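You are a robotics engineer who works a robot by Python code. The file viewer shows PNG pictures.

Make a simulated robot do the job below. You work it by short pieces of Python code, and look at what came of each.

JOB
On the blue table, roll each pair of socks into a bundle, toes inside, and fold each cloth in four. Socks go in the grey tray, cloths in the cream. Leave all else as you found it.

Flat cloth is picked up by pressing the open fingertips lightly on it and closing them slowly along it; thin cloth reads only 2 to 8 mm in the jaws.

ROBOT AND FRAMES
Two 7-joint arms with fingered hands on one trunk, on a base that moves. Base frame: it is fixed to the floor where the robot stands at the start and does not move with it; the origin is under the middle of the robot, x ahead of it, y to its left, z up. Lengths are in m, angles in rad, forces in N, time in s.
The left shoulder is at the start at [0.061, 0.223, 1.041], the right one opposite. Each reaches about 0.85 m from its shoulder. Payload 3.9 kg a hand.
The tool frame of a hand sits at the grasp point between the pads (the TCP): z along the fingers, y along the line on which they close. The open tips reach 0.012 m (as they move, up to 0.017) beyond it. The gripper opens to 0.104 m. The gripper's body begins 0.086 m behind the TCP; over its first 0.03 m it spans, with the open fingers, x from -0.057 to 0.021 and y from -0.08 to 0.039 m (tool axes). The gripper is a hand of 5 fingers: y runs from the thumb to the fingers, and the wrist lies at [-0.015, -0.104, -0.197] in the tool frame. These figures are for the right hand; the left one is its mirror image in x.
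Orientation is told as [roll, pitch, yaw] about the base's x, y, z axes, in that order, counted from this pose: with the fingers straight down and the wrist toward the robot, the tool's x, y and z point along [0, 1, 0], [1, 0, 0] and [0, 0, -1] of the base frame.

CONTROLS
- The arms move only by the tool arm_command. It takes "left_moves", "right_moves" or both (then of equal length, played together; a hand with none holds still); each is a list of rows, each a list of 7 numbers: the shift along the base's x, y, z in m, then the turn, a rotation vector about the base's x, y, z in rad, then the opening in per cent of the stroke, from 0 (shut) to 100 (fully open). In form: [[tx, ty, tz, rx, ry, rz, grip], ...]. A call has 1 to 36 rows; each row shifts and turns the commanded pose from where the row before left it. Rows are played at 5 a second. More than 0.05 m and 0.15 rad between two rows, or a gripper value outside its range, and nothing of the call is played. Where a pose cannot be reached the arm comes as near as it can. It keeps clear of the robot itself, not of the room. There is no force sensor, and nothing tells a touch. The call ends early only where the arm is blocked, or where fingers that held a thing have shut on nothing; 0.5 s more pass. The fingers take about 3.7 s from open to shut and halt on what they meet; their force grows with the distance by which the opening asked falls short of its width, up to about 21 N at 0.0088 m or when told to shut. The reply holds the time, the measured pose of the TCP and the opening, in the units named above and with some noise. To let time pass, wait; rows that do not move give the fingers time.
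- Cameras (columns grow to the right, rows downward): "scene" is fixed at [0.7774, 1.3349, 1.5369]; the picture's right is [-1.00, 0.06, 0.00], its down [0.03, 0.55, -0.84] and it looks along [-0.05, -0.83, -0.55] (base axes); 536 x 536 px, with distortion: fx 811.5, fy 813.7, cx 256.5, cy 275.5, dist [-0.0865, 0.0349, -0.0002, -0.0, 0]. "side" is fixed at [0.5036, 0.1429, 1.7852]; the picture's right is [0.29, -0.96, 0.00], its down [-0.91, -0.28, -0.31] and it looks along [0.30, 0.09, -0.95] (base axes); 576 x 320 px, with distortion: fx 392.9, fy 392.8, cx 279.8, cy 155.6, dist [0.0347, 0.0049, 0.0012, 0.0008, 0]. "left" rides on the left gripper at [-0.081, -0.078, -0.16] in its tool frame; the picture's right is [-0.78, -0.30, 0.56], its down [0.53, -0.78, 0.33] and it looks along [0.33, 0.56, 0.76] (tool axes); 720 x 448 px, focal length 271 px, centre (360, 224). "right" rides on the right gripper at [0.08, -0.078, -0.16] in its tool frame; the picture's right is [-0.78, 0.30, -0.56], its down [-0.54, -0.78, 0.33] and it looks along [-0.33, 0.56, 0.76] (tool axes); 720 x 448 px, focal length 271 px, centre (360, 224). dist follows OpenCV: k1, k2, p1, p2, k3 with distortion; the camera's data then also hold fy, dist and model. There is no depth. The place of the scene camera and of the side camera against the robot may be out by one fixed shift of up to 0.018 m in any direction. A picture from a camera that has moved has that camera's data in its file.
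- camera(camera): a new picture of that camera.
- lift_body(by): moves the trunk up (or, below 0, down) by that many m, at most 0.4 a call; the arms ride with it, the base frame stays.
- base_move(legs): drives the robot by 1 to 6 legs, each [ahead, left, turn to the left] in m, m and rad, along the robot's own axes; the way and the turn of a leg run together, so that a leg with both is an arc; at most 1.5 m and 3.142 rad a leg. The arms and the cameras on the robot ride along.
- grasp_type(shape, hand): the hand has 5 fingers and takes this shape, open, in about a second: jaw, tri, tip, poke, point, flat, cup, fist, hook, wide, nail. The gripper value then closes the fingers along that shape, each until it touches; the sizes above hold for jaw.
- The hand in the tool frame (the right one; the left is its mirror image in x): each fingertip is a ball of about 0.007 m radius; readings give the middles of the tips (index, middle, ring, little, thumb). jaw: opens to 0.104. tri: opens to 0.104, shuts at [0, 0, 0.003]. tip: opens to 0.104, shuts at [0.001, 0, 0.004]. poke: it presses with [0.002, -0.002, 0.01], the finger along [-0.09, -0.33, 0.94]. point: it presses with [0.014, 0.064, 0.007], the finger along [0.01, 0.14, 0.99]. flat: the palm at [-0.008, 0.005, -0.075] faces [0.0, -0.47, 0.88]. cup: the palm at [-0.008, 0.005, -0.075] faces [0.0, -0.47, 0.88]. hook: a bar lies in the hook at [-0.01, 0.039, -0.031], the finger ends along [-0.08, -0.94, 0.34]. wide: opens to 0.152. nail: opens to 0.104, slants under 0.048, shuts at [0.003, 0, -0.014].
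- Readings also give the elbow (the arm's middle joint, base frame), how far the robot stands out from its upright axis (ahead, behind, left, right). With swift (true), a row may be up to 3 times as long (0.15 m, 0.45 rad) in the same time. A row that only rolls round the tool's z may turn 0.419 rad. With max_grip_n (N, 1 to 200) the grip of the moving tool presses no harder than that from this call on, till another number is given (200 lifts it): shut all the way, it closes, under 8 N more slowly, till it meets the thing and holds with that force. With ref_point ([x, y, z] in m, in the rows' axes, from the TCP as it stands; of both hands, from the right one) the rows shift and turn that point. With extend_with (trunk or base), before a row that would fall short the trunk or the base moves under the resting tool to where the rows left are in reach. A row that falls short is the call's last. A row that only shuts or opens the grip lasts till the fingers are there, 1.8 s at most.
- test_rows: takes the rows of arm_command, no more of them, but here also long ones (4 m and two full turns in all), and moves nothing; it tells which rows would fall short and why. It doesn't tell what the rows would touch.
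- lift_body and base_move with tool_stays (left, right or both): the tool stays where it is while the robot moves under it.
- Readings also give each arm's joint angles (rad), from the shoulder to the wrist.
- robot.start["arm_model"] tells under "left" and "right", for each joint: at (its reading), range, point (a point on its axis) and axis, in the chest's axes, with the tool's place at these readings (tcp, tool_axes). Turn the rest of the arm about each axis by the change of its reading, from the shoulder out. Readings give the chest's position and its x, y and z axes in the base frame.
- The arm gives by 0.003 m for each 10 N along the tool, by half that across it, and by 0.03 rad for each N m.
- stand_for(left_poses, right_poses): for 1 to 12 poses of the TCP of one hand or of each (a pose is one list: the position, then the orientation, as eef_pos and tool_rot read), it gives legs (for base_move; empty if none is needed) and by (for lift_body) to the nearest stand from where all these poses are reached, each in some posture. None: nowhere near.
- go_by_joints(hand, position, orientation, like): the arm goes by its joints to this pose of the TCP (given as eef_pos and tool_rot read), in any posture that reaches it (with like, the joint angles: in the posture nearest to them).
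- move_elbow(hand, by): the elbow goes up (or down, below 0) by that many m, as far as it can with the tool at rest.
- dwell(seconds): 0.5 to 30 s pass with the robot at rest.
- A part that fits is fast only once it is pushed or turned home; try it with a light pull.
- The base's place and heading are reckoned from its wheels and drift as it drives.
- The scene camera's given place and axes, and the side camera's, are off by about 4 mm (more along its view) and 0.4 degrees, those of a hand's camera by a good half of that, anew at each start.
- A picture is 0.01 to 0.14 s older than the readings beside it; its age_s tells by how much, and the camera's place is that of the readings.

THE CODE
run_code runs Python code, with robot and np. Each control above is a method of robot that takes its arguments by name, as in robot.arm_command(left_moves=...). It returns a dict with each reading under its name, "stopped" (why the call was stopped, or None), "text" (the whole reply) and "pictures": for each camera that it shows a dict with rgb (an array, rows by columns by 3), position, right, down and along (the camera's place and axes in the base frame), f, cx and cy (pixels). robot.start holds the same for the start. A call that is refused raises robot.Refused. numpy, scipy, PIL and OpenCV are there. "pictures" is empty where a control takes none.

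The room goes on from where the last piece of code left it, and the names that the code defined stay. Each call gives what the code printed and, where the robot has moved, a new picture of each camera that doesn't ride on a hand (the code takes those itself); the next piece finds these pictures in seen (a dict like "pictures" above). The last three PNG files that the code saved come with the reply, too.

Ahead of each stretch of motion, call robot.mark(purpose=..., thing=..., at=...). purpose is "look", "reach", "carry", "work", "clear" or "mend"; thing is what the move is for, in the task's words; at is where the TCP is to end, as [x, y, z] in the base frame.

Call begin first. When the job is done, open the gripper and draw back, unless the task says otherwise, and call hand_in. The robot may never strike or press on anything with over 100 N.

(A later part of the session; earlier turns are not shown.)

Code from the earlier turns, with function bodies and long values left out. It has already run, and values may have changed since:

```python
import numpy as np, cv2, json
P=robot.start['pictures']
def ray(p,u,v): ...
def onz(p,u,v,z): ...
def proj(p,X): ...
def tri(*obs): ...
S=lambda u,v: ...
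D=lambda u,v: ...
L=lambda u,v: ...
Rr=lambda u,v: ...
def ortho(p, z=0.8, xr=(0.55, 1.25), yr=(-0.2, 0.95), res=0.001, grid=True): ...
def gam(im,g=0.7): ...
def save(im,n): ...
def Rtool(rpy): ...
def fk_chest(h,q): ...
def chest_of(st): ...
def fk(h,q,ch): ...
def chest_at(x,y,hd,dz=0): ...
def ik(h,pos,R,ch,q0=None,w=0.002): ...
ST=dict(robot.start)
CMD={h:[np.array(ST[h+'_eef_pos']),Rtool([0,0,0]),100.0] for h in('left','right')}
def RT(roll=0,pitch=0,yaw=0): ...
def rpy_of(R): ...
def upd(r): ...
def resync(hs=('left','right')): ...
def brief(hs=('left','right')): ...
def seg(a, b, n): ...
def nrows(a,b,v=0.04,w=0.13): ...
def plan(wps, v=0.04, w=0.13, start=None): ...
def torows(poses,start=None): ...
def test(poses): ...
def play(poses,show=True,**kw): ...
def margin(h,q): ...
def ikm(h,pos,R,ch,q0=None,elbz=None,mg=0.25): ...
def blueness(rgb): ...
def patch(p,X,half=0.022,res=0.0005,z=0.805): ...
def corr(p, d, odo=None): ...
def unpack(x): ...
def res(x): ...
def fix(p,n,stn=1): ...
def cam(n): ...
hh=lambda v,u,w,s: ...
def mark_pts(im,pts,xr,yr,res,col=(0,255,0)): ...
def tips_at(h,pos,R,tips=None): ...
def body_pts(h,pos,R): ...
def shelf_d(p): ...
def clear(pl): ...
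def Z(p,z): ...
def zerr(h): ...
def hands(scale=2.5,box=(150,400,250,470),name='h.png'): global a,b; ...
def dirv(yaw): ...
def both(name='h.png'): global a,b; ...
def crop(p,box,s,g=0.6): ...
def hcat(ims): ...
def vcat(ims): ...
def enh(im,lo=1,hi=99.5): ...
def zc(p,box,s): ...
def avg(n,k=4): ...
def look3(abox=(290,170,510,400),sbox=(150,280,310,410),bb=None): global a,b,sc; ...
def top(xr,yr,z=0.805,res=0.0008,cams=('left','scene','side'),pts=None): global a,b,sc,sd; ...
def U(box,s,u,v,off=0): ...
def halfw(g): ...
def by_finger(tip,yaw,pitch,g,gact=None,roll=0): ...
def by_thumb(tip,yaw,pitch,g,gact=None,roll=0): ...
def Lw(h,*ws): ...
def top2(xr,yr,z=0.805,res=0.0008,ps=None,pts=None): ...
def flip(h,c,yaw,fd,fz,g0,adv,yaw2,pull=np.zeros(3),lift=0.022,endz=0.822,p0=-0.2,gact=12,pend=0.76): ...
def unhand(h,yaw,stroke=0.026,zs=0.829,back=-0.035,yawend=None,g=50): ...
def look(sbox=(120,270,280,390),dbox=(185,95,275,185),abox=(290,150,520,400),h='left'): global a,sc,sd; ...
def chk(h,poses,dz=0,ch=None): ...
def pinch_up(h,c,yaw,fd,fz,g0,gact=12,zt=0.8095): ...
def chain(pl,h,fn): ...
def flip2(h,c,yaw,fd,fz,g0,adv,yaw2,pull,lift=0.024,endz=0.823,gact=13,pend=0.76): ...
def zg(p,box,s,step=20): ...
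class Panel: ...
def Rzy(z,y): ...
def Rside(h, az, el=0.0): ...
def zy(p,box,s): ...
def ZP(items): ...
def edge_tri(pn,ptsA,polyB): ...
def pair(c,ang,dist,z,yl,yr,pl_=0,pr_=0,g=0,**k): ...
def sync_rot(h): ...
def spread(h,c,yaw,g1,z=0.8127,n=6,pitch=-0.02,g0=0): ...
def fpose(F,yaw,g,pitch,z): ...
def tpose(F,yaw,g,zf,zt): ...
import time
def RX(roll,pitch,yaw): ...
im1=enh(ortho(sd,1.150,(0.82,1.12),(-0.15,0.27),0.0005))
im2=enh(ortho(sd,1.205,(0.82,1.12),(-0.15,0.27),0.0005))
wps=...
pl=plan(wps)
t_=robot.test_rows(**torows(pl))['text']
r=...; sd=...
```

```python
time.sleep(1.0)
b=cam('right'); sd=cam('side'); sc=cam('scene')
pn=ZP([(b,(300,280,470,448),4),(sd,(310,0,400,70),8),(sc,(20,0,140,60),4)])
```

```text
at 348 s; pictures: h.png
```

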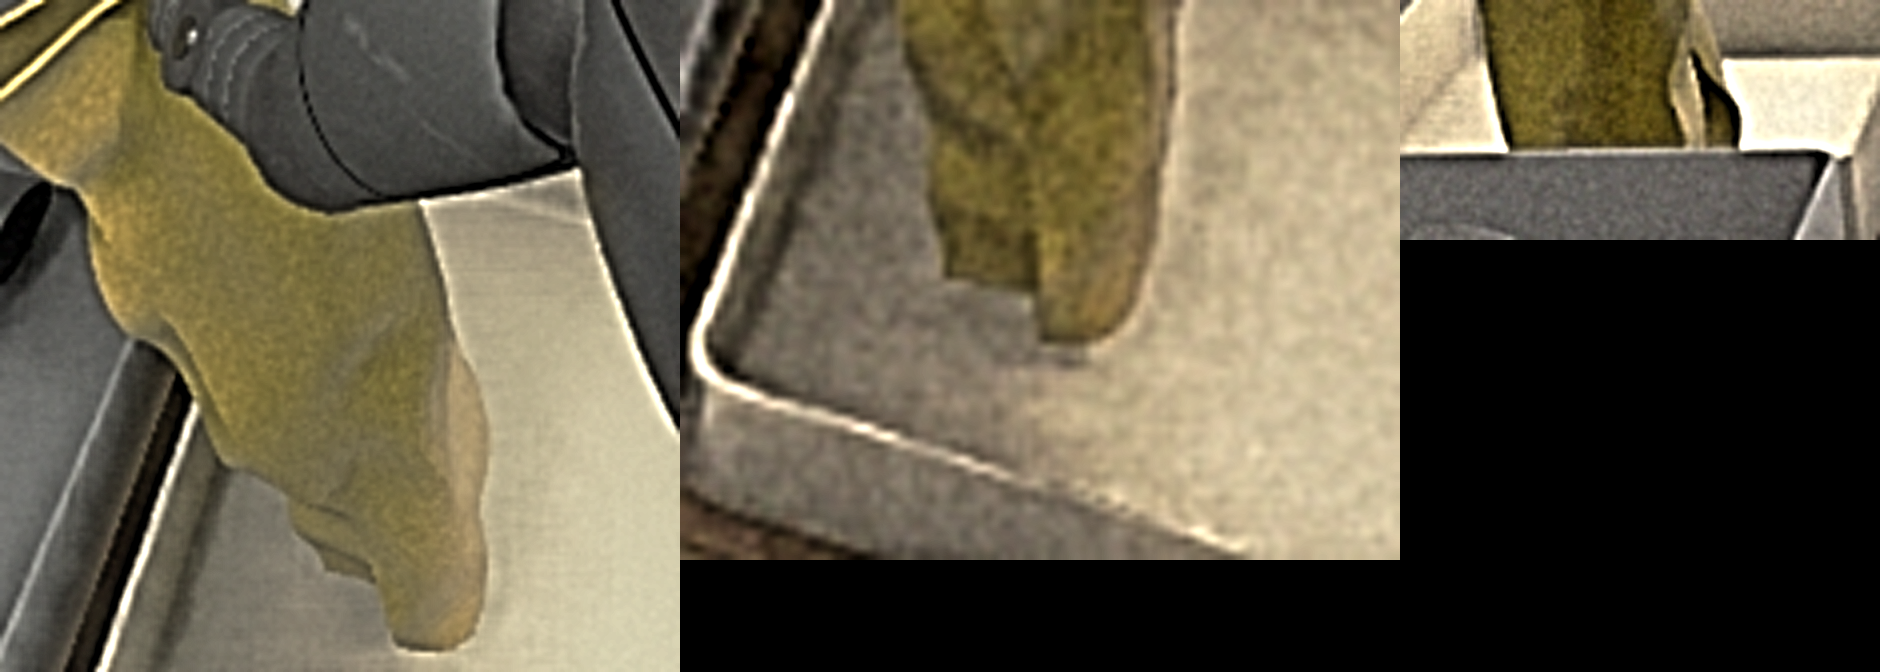

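```python
print('A',pn.tri((325,572),(945,277)))
print('B',pn.tri((395,645),(1040,342)))
print('B2',pn.tri((470,645),(1105,340)))
print(pn.z((945,277),1.17),pn.z((1040,342),1.17))
```

```text
A (array([0.948 , 0.1625, 1.1601]), [0.0022, 0.0022])
B (array([0.9359, 0.139 , 1.1626]), [0.0034, 0.0034])
B2 (array([0.9426, 0.1223, 1.1591]), [0.0006, 0.0006])
[0.9403 0.1601 1.17  ] [0.9301 0.1357 1.17  ]
at 348 s; pictures: none, as the robot has not moved
```

```python
wps=Lw('right',((np.array([0.955,0.208,1.372]),RT(0.8,-0.25,-0.05),0),3),((np.array([0.955,0.195,1.352]),RT(0.8,-0.22,-0.05),0),2),((np.array([0.953,0.145,1.318]),RT(0.8,-0.18,-0.05),0),3),((np.array([0.952,0.072,1.25]),RT(0.75,-0.12,-0.05),0),5))
pl=plan(wps); clear(pl); t_=robot.test_rows(**torows(pl))['text']; print(t_[:200])
if t_.startswith('every'):
    robot.mark(purpose='work',thing='yellow cloth',at=[0.952,0.072,1.25])
    r=play(pl); time.sleep(0.3)
    b=avg('right',2); sc=avg('scene',3); sd=avg('side',3)
    pn=ZP([(b,(150,130,520,448),2.6),(sd,(300,0,450,100),5)])
    top2((0.86,1.09),(-0.02,0.24),z=1.151,res=0.0005,ps=(b,sd))
```

```text
right rows 13 shelf clearance 0.036 at 12 body over table 0.447
every row is in reach
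right fingertips at the last pose, as now bent (base frame): [[0.963, 0.077, 1.254], [0.964, 0.065, 1.242], [0.961, 0.051, 1.232], [0.961, 0.032, 1.232], [0.947, 0.073, 1.25]]
r [0.952, 0.0722, 1.2504] [0.752, -0.122, -0.056] w 0.0086 err mm [0.  0.2 0.4] er [ 0.002 -0.002 -0.006] q [1.571, 0.44, -0.766, 0.585, 1.501, -1.141, 0.209] elb [0.539, -0.035, 1.265]
t 351.4 stopped None chest [0.2168, 0.3305, 1.2508]
at 351 s; pictures: scene, side, h.png, o.png
```

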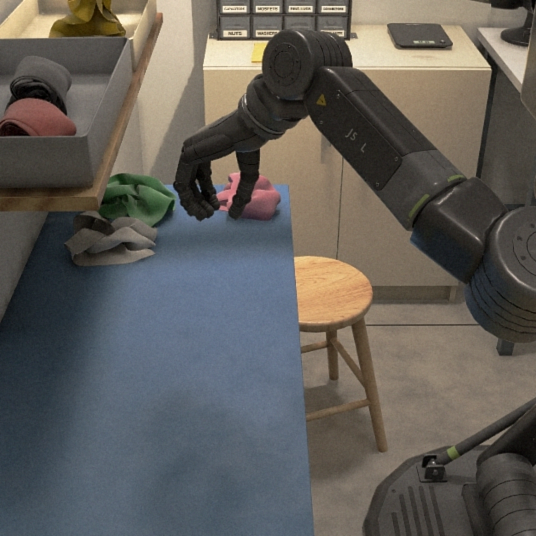

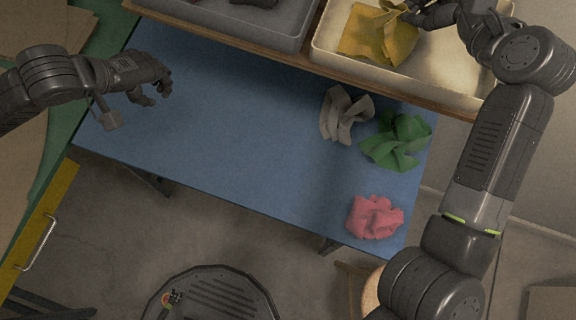

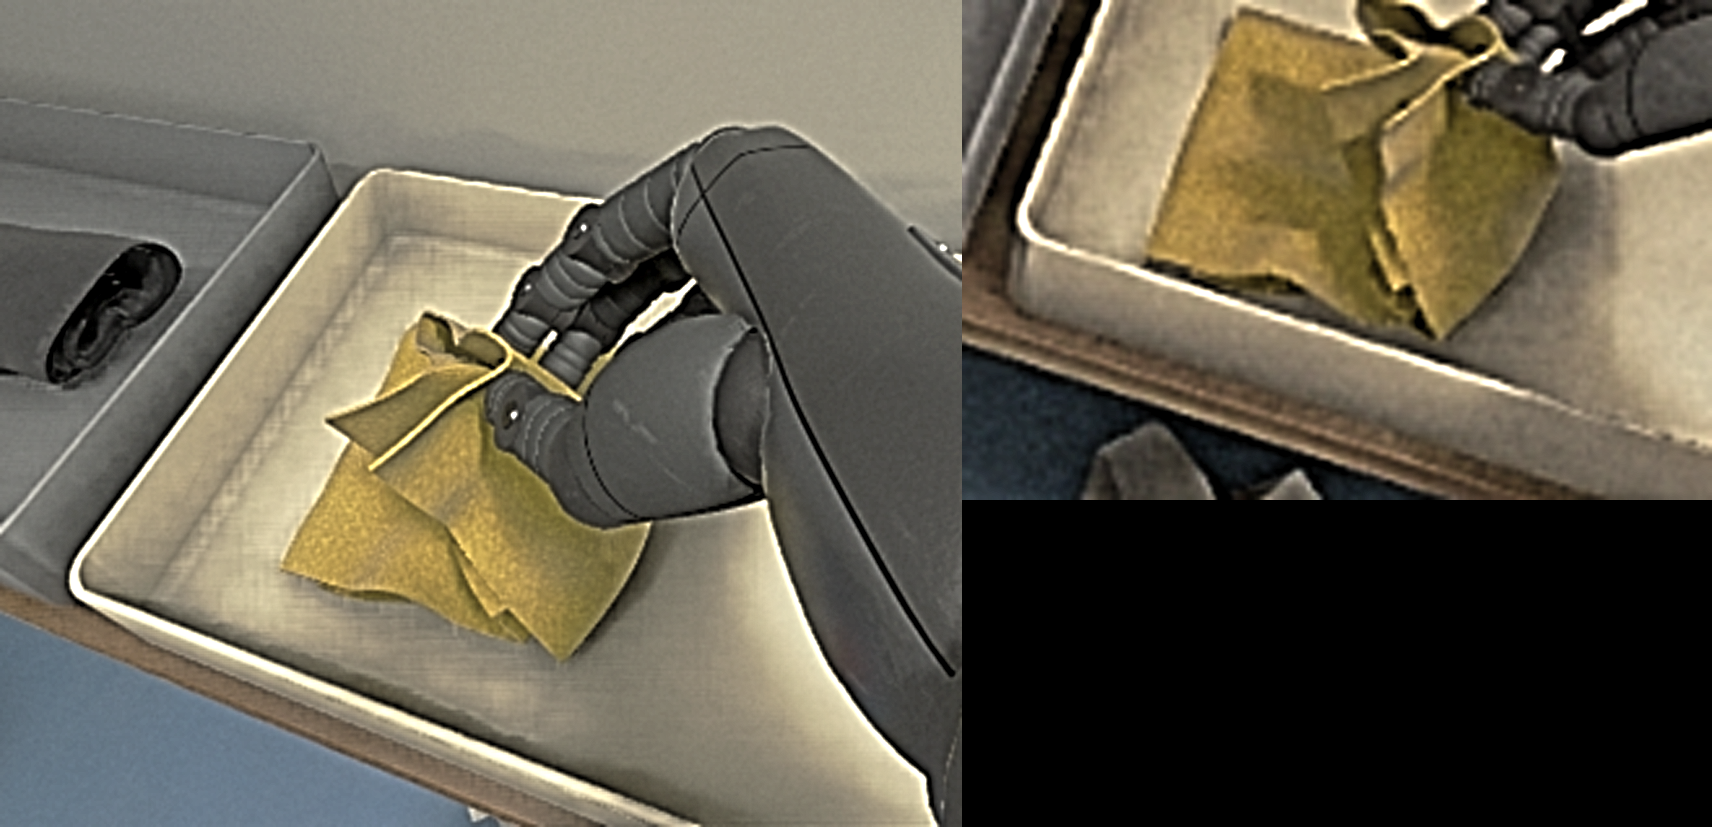

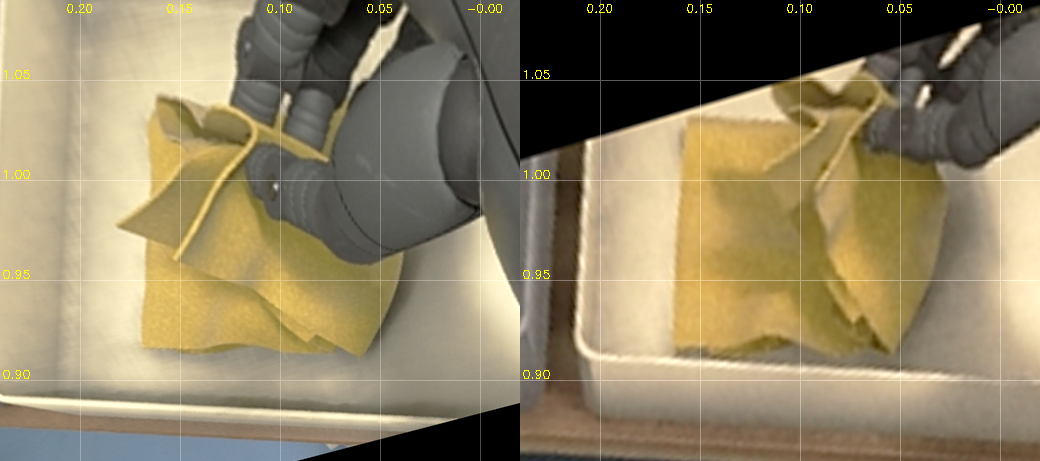

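```python
wps=Lw('right',((np.array([0.962,0.105,1.228]),RT(0.6,-0.08,-0.05),0),3),((np.array([0.970,0.135,1.19]),RT(0.35,-0.03,-0.05),0),4))
pl=plan(wps); clear(pl); t_=robot.test_rows(**torows(pl))['text']; print(t_[:200])
if t_.startswith('every'):
    r=play(pl); time.sleep(0.3)
    b=avg('right',2); sc=avg('scene',3); sd=avg('side',3)
    pn=ZP([(b,(200,170,470,420),3.4),(sd,(300,0,450,100),5)])
    top2((0.86,1.09),(-0.02,0.24),z=1.153,res=0.0005,ps=(b,sd))
```

```text
right rows 7 shelf clearance -0.008 at 6 body over table 0.403
every row is in reach
right fingertips at the last pose, as now bent (base frame): [[0.981, 0.141, 1.189], [0.98, 0.125, 1.184], [0.976, 0.108, 1.18], [0.976, 0.091, 1.188], [0.965, 0.136, 1.19]]
r [0.9697, 0.1344, 1.1907] [0.351, -0.037, -0.049] w 0.0084 err mm [-0.3 -0.6  0.7] er [ 0.001 -0.007  0.001] q [1.641, 0.223, -0.991, 0.475, 1.225, -1.15, 0.291] elb [0.562, 0.034, 1.284]
t 354.0 stopped None chest [0.2169, 0.331, 1.2508]
at 354 s; pictures: scene, side, h.png, o.png
```

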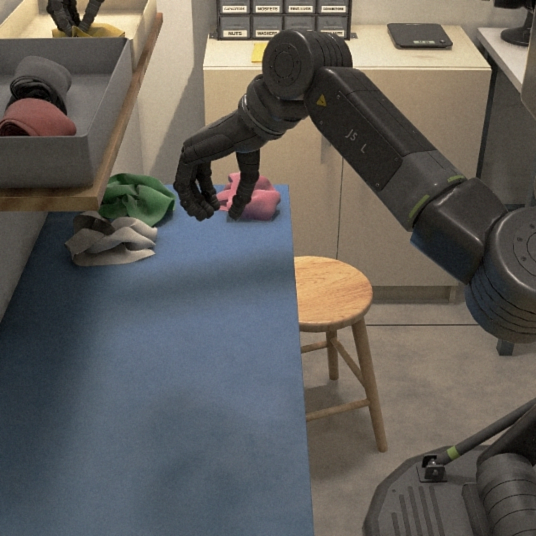

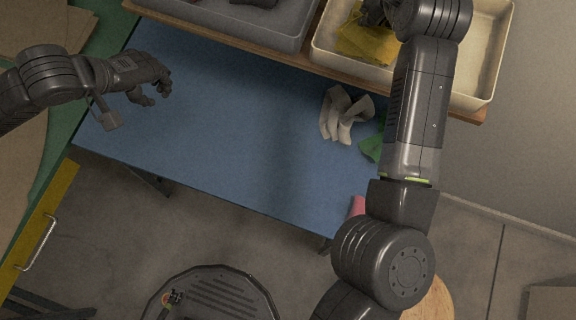

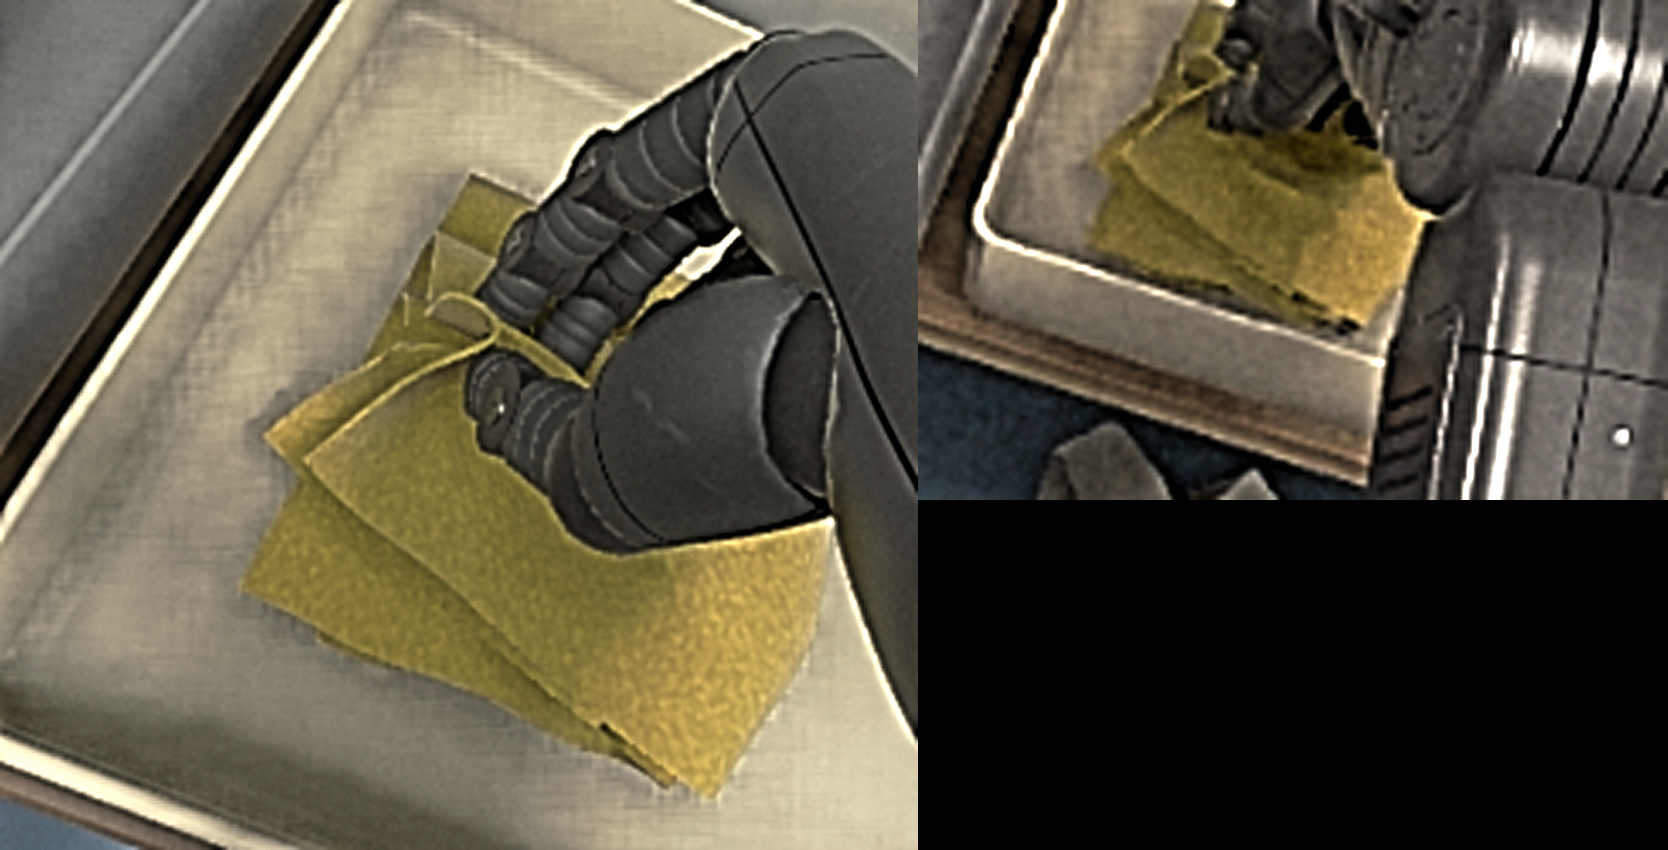

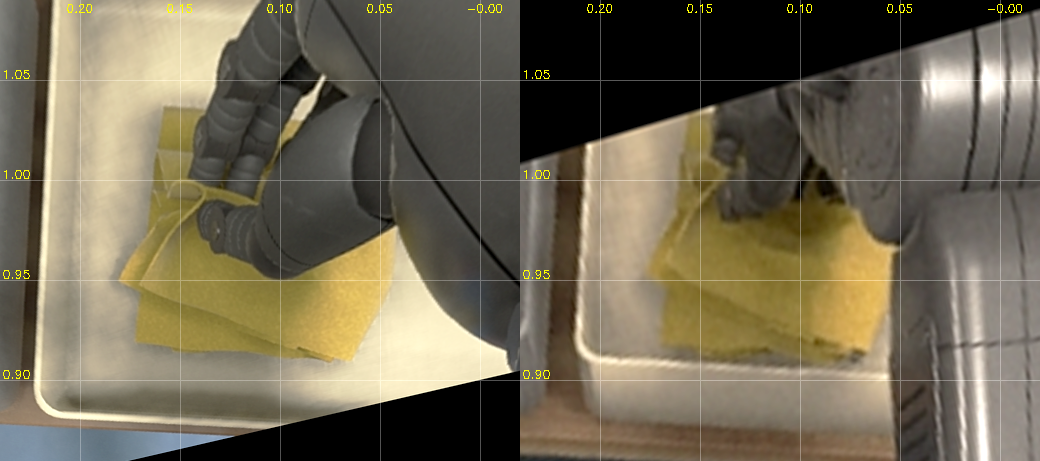

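```python
Rr_=RT(0.06,-0.02,-0.05)
wps=Lw('right',((np.array([0.968,0.136,1.172]),RT(0.15,-0.02,-0.05),0),3),((np.array([0.968,0.137,1.1655]),Rr_,0),2),((np.array([0.968,0.137,1.165]),Rr_,42),9),((np.array([0.968,0.137,1.165]),Rr_,42),1),((np.array([0.968,0.135,1.19]),Rr_,44),2),((np.array([0.96,0.125,1.25]),RT(0.1,-0.15,-0.05),44),3))
pl=plan(wps); t_=robot.test_rows(**torows(pl))['text']; print(t_[:200])
if t_.startswith('every'):
    r=play(pl); time.sleep(0.3)
    b=avg('right',2); sc=avg('scene',3); sd=avg('side',3)
    pn=ZP([(b,(200,170,470,420),3.4),(sd,(300,0,450,100),5)])
    top2((0.86,1.09),(-0.02,0.24),z=1.155,res=0.0005,ps=(b,sd))
```

```text
every row is in reach
right fingertips at the last pose, as now bent (base frame): [[0.972, 0.13, 1.249], [0.97, 0.113, 1.248], [0.966, 0.097, 1.248], [0.964, 0.081, 1.259], [0.955, 0.126, 1.249]]
r [0.9598, 0.1247, 1.2506] [0.098, -0.154, -0.052] w 0.0443 err mm [-0.2 -0.3  0.6] er [-0.002 -0.004 -0.002] q [1.747, 0.281, -1.176, 0.698, 1.105, -1.206, 0.426] elb [0.553, 0.018, 1.313]
t 359.0 stopped None chest [0.217, 0.3314, 1.2499]
at 359 s; pictures: scene, side, h.png, o.png
```

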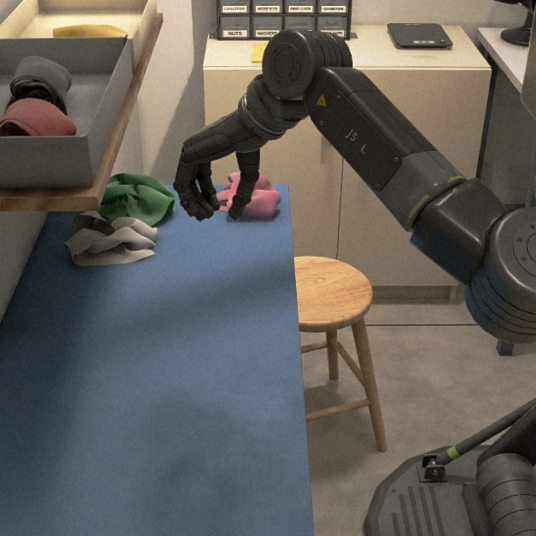

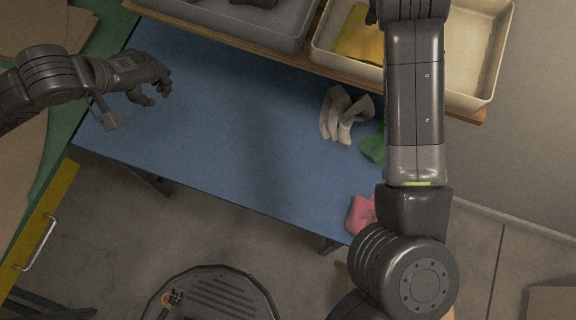

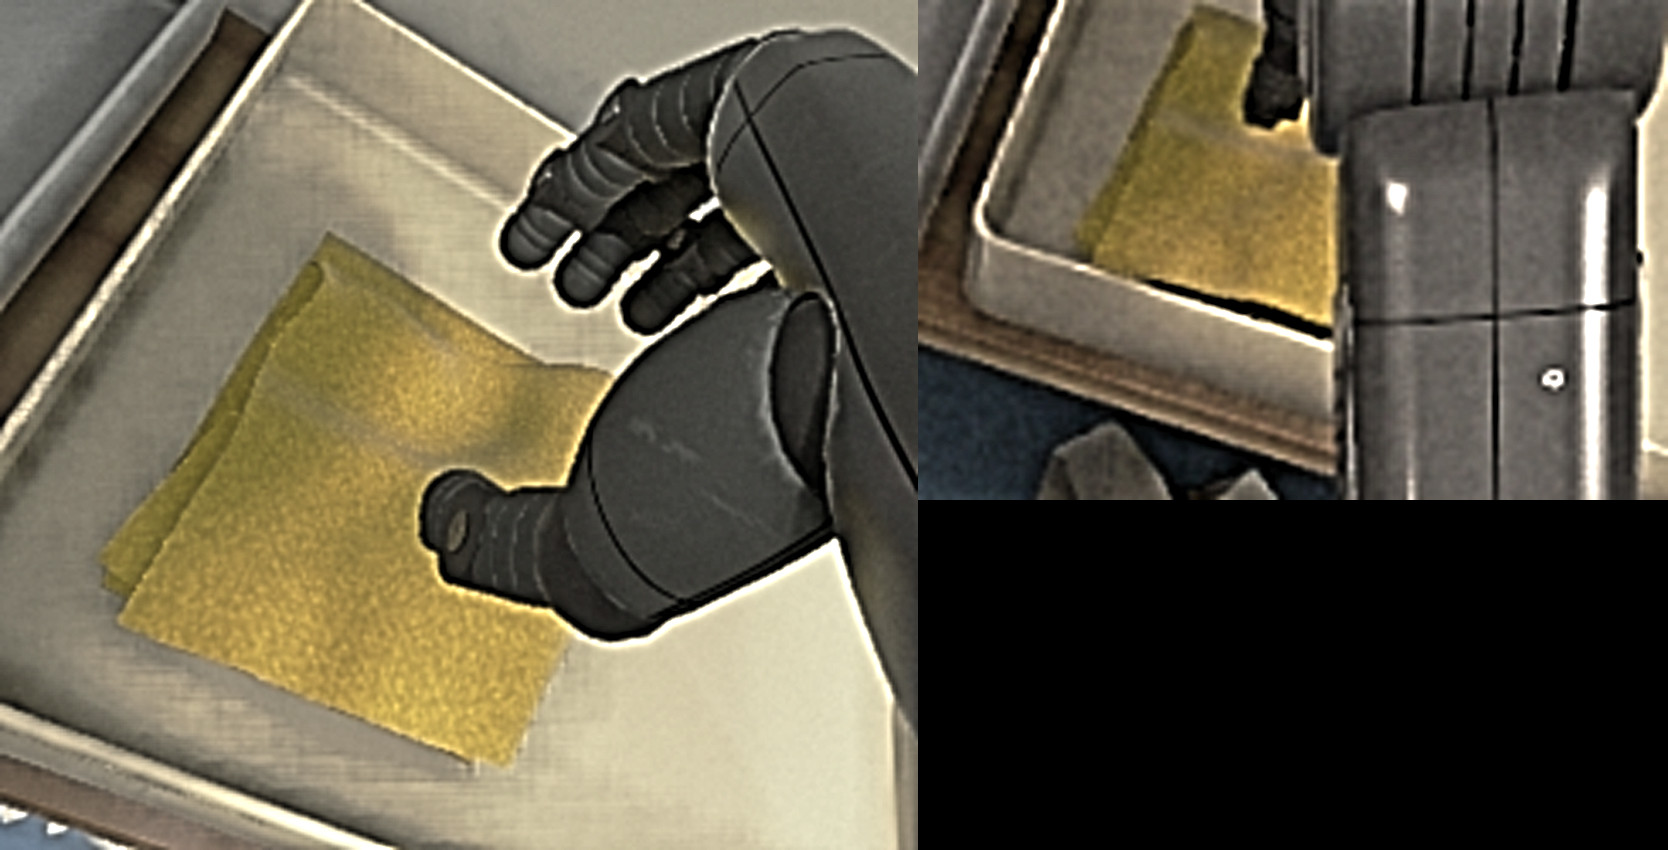

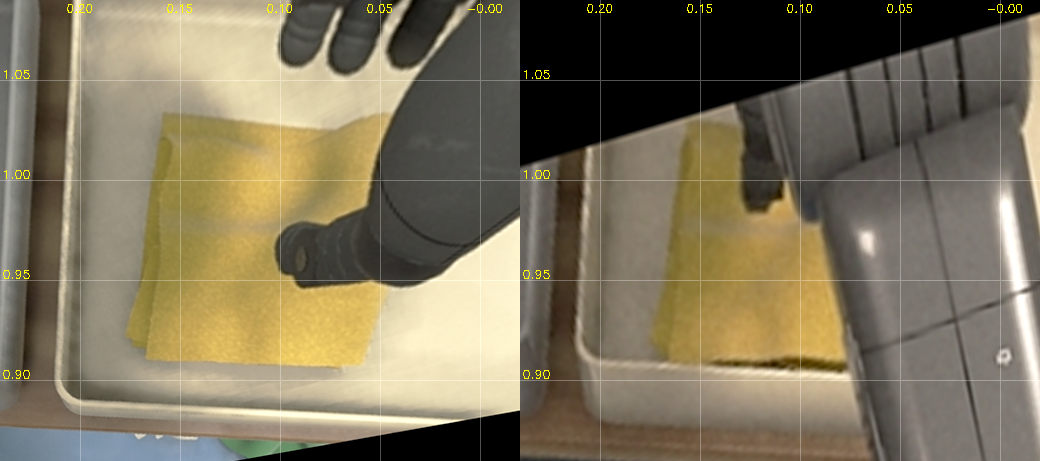

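```python
chk('right',[((0.78,0.05,1.1),RT(0,-0.2,0.2)),((0.72,-0.04,0.812),RT(0,-0.02,0.3)),((0.883,0.135,0.812),RT(0,-0.02,0.3)),((0.90,0.047,0.812),RT(0,-0.02,0.0)),((0.85,-0.08,0.812),RT(0,-0.02,0.0)),((0.845,0.30,0.9),RT(0,-0.1,1.1)),((0.74,0.30,0.812),RT(0,-0.02,1.1)),((0.70,0.30,1.05),RT(0,-0.1,1.1))])
chk('left',[((0.75,0.49,0.812),RT(0,-0.02,-1.1)),((0.854,0.48,0.9),RT(0,-0.1,-1.1)),((0.85,0.45,0.812),RT(0,-0.02,-1.1)),((0.80,0.25,0.812),RT(0,-0.02,-1.1))])
```

```text
r [0.78 0.05 1.1 ] [ 0.  -0.2  0.2] e 0.0 [ 1.38  1.05 -1.25  1.84  1.06 -1.02  0.62] mg 0.67 elb [ 0.41 -0.18  1.22] sh 0.17
  r [ 0.72  -0.04   0.812] [ 0.   -0.02  0.3 ] e 0.0 [ 0.96  1.08 -1.49  1.5   1.1  -0.44  0.28] mg 1.01 elb [ 0.37 -0.18  1.15] sh 0.20
  r [0.883 0.135 0.812] [ 0.   -0.02  0.3 ] e 0.0 [ 1.12  0.38 -1.48  0.83  1.16 -0.57  0.23] mg 0.79 elb [ 0.52 -0.01  1.11] sh 0.08
  r [0.9   0.047 0.812] [ 0.   -0.02  0.  ] e 0.0 [ 1.12  0.42 -1.47  0.72  1.05 -0.58  0.47] mg 0.69 elb [ 0.52 -0.02  1.12] sh 0.08
  r [ 0.85  -0.08   0.812] [ 0.   -0.02  0.  ] e 0.0 [ 1.06  0.72 -1.41  0.86  1.26 -0.53  0.2 ] mg 0.83 elb [ 0.46 -0.1   1.12] sh 0.10
  r [0.845 0.3   0.9  ] [ 0.  -0.1  1.1] e 0.0 [ 1.16  0.23 -1.26  0.88  1.6  -0.86 -0.73] mg 0.63 elb [0.54 0.04 1.12] sh 0.02
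  r [0.74  0.3   0.812] [ 0.   -0.02  1.1 ] e 0.0 [ 0.97  0.39 -1.37  1.29  1.28 -0.74 -0.37] mg 0.79 elb [ 0.5  -0.01  1.08] sh 0.15
  r [0.7  0.3  1.05] [ 0.  -0.1  1.1] e 0.0 [ 1.27  0.59 -1.22  1.81  1.35 -1.06  0.01] mg 0.7 elb [ 0.51 -0.07  1.17] sh 0.16
  l [0.75  0.49  0.812] [-0.   -0.02 -1.1 ] e 0.0 [ 0.68  0.67 -0.89  1.38  1.34 -0.92 -0.72] mg 1.07 elb [0.45 0.73 1.05] sh 0.16
  l [0.854 0.48  0.9  ] [ 0.  -0.1 -1.1] e 0.0 [ 0.96  0.5  -0.82  1.    1.47 -1.08 -0.9 ] mg 0.9 elb [0.52 0.68 1.09] sh 0.03
  l [0.85  0.45  0.812] [-0.   -0.02 -1.1 ] e 0.0 [ 0.93  0.33 -0.88  0.76  1.41 -0.97 -1.  ] mg 0.72 elb [0.53 0.63 1.07] sh 0.08
  l [0.8   0.25  0.812] [-0.   -0.02 -1.1 ] e 0.0 [ 0.93  0.06 -1.07  0.86  1.12 -0.83 -0.51] mg 0.46 elb [0.53 0.54 1.06] sh 0.11
at 359 s; pictures: none, as the robot has not moved
```

```python
wps=[{'right':(np.array([0.90,0.12,1.275]),RT(0.05,-0.25,0.0),36),'n':2},
     {'right':(np.array([0.79,0.115,1.26]),RT(0,-0.25,0.1),30),'n':3},
     {'right':(np.array([0.765,0.11,1.14]),RT(0,-0.15,0.25),26),'left':(np.array([0.765,0.46,1.03]),RT(0,-0.02,-0.75),20),'n':3},
     {'right':(np.array([0.775,0.12,0.95]),RT(0,-0.05,0.35),24),'left':(np.array([0.765,0.42,0.94]),RT(0,-0.02,-1.1),24),'n':5}]
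pl=plan(wps); clear(pl); t_=robot.test_rows(**torows(pl))['text']; print(t_[:100])
if t_.startswith('every'):
    robot.mark(purpose='reach',thing='white cloth',at=[0.88,0.135,0.815])
    r=play(pl)
    a=avg('left',3); b=avg('right',3); sc=avg('scene',4); sd=avg('side',4)
    save(gam(np.vstack([a['rgb'],b['rgb']])),'h.png')
```

```text
left rows 14 shelf clearance 0.059 at 5 body over table 0.162
right rows 14 shelf clearance 0.041 at 10 body over table 0.172
every row is in reach
left fingertips at the last pose, as now bent (base frame): [[0.766, 0.403, 0.
l [0.7647, 0.4189, 0.94] [0.002, -0.019, -1.096] w 0.023 err mm [-0.3 -1.1  0. ] er [ 0.002 -0.001  0.004] q [0.935, 0.628, -0.96, 1.559, 1.274, -1.107, -0.354] elb [0.5, 0.72, 1.096]
r [0.7754, 0.1191, 0.9509] [0.0, -0.052, 0.346] w 0.0273 err mm [ 0.4 -0.9  0.9] er [ 0.001 -0.002 -0.004] q [1.182, 0.848, -1.365, 1.717, 0.934, -0.904, 0.593] elb [0.447, -0.137, 1.166]
t 363.0 stopped None chest [0.2161, 0.3303, 1.2499]
at 363 s; pictures: scene, side, h.png
```

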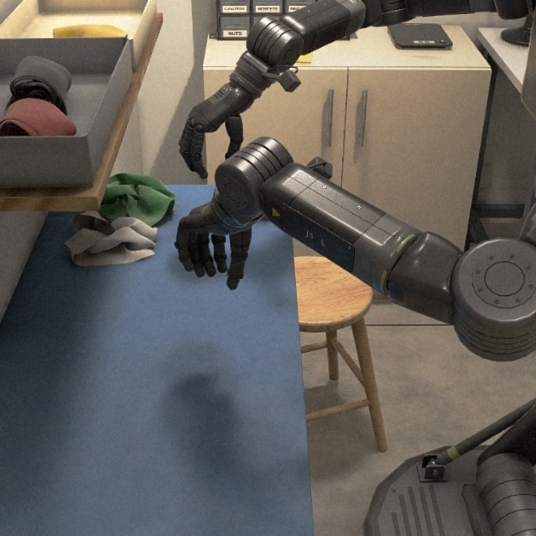

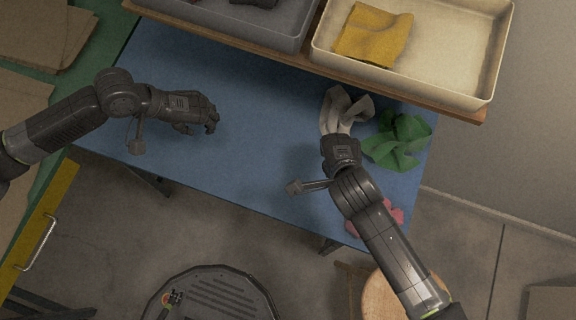

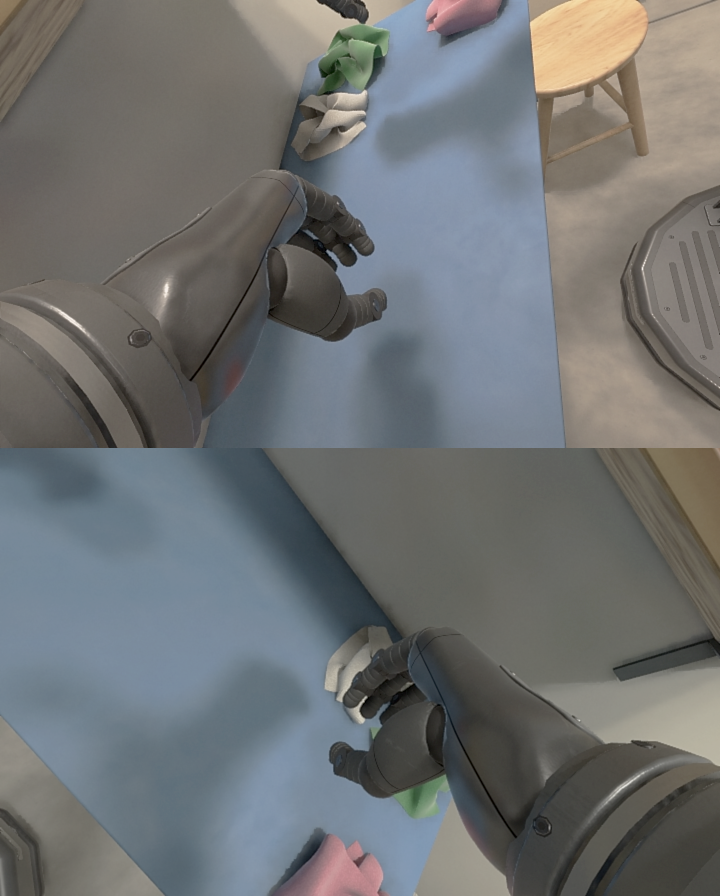

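```python
a=avg('left',8); b=avg('right',8); sc=avg('scene',8)
pn=Panel([(a,(285,80,380,170),7),(b,(315,170,400,285),6),(sc,(58,200,168,275),7)])
save(hcat([zy(a,(285,80,380,170),7),zy(b,(315,170,400,285),6),zy(sc,(58,200,168,275),7)]),'o.png')
```

```text
at 363 s; pictures: h.png, o.png
```

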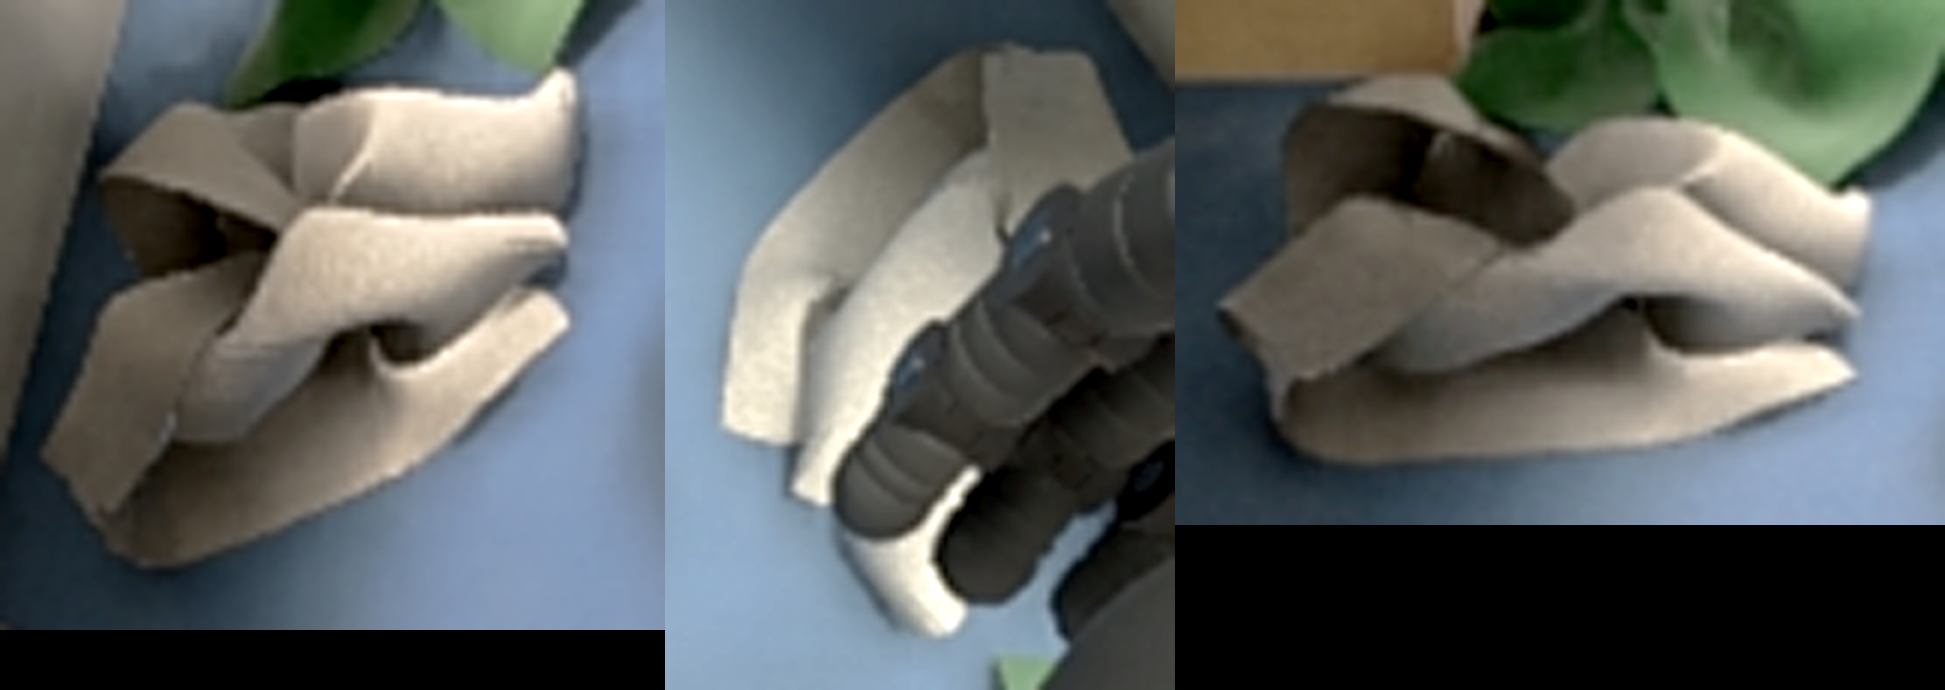

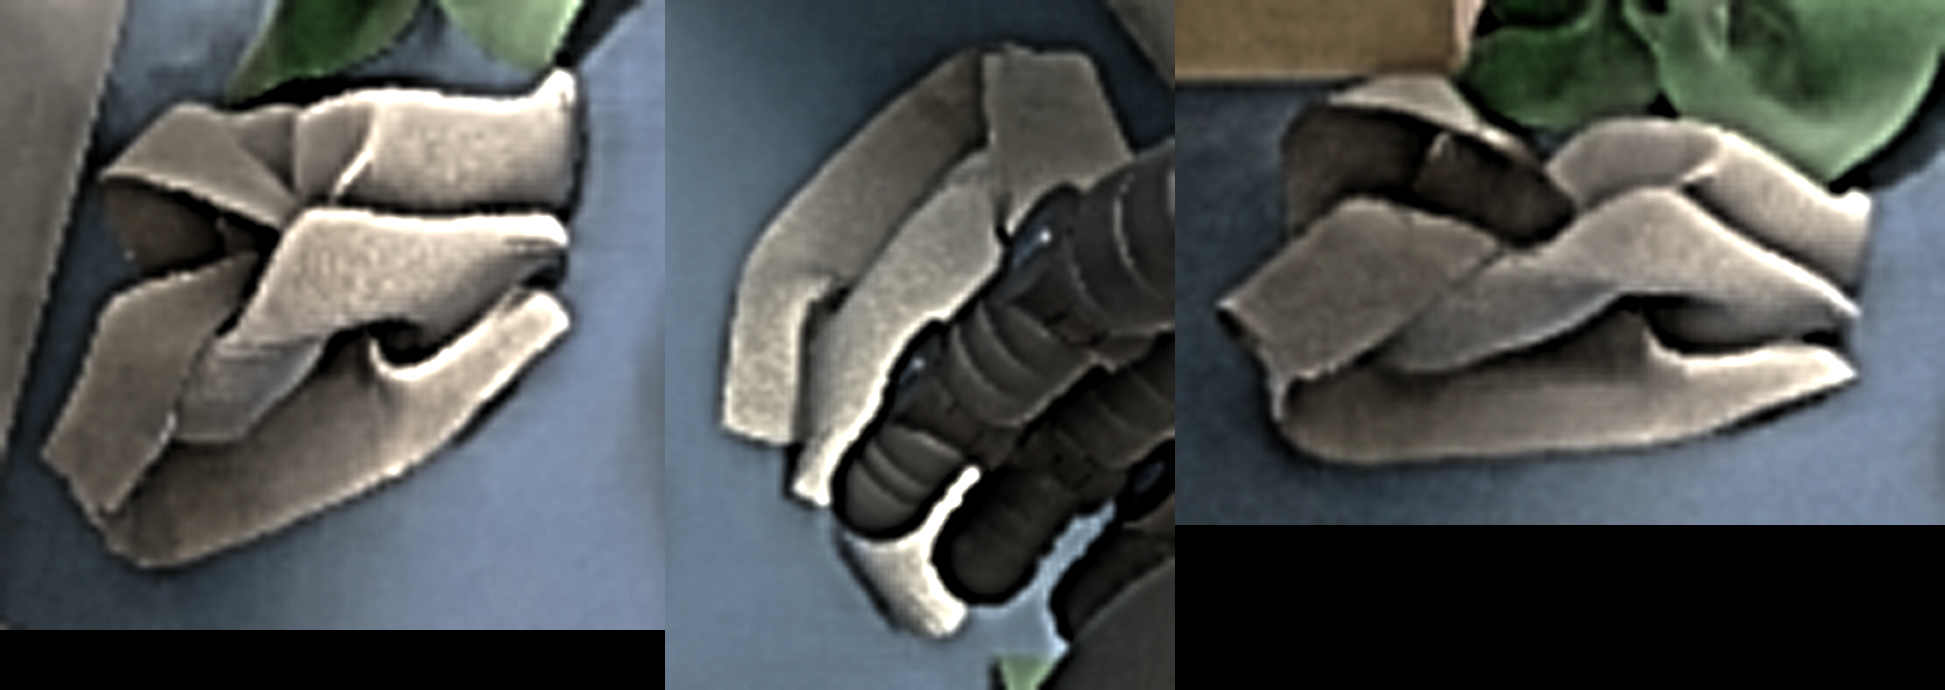

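```python
print('corner',pn.tri((568,320),(722,428),(1855,375)))
print('flap other',pn.tri((540,290),(797,443),(1820,345)))
print('ridge2 end',pn.tri((567,240),(795,492),(1857,315)))
print('ridge3 end',pn.tri((565,75),(945,635),(1860,195)))
print('flap notch',pn.tri((385,370),(810,300),(1665,355)))
print('ridge2 top',pn.tri((320,212),(1650,188)))
print('edge',pn.z((400,470),0.802),pn.z((150,565),0.802),pn.z((760,245),0.802))
print('far corner?',pn.tri((45,455),(1085,55),(1222,305)))
print('far 2',pn.tri((105,512),(985,55),(1285,385)))
print('far 3',pn.tri((255,255),(1500,248)))
save(zy(P['side'],(305,70,445,185),8),'o.png')
```

```text
corner (array([0.8813, 0.1381, 0.8021]), [0.0011, 0.001, 0.0003])
flap other (array([0.8917, 0.1243, 0.8028]), [0.0012, 0.0012, 0.0012])
ridge2 end (array([0.8817, 0.1165, 0.8062]), [0.0009, 0.0006, 0.0005])
ridge3 end (array([0.8826, 0.0699, 0.8135]), [0.001, 0.0008, 0.0006])
flap notch (array([0.9242, 0.1458, 0.8126]), [0.0042, 0.0067, 0.0025])
ridge2 top (array([0.9291, 0.119 , 0.8449]), [0.0008, 0.0008])
edge [0.9301 0.1656 0.802 ] [1.0173 0.1677 0.802 ] [0.9235 0.164  0.802 ]
far corner? (array([1.0315, 0.1468, 0.8324]), [0.0003, 0.0005, 0.0003])
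far 2 (array([1.015 , 0.1639, 0.8202]), [0.0016, 0.0019, 0.0005])
far 3 (array([0.971 , 0.0997, 0.8223]), [0.0029, 0.0029])
at 363 s; pictures: o.png
```

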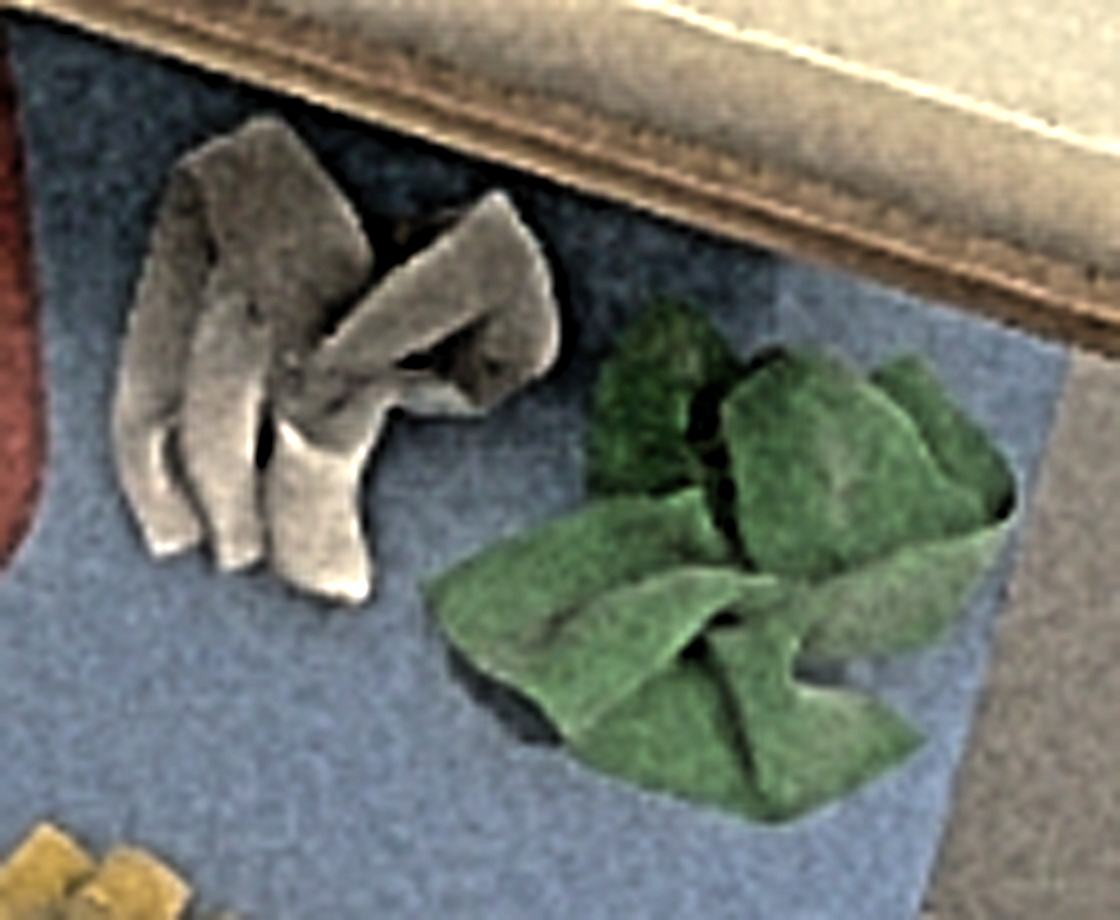

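```python
def pinch_wps(h,pc,yaw,g,zp=0.8108,hover=0.85,n0=4,pitch=-0.015):
    R=RT(0,pitch,yaw); pc=np.array(pc[:2])
    return Lw(h,((Z(pc,hover),R,g),n0),((Z(pc,zp+0.007),R,g),2),((Z(pc,zp),R,g),2),((Z(pc,zp),R,0),int(np.ceil(g/4.5))),((Z(pc,zp),R,0),1))
wps=Lw('right',((np.array([0.83,0.13,0.885]),RT(0,-0.05,0.5),22),2))+pinch_wps('right',(0.907,0.144),0.62,22,hover=0.85,n0=3)
pl=plan(wps); clear(pl); t_=robot.test_rows(**torows(pl))['text']; print(t_[:100])
if t_.startswith('every'):
    r=play(pl,max_grip_n=10); print(ST['right_fingertips'])
    a=avg('left',3); b=avg('right',3); sc=avg('scene',3)
    pn=Panel([(a,(285,70,390,175),6),(b,(270,200,400,340),5),(sc,(58,190,178,285),5.5)])
```

```text
right rows 16 shelf clearance 0.025 at 5 body over table 0.033
every row is in reach
right fingertips at the last pose, as now bent (base frame): [[0.92, 0.16, 0.8
r [0.9075, 0.145, 0.8123] [-0.002, -0.019, 0.618] w 0.0122 err mm [0.5 1.  1.5] er [ 0.001 -0.004 -0.002] q [1.171, 0.045, -1.216, 0.07, 1.801, -0.721, -1.002] elb [0.548, 0.096, 1.128]
t 366.9 stopped None chest [0.2166, 0.3314, 1.2493]
[[0.0055, 0.0077, 0.0018], [-0.0112, 0.0104, 0.0017], [-0.0281, 0.008, 0.001], [-0.0429, 0.0096, -0.0115], [0.0009, -0.0028, -0.0009]]
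at 367 s; pictures: scene, side, h.png
```

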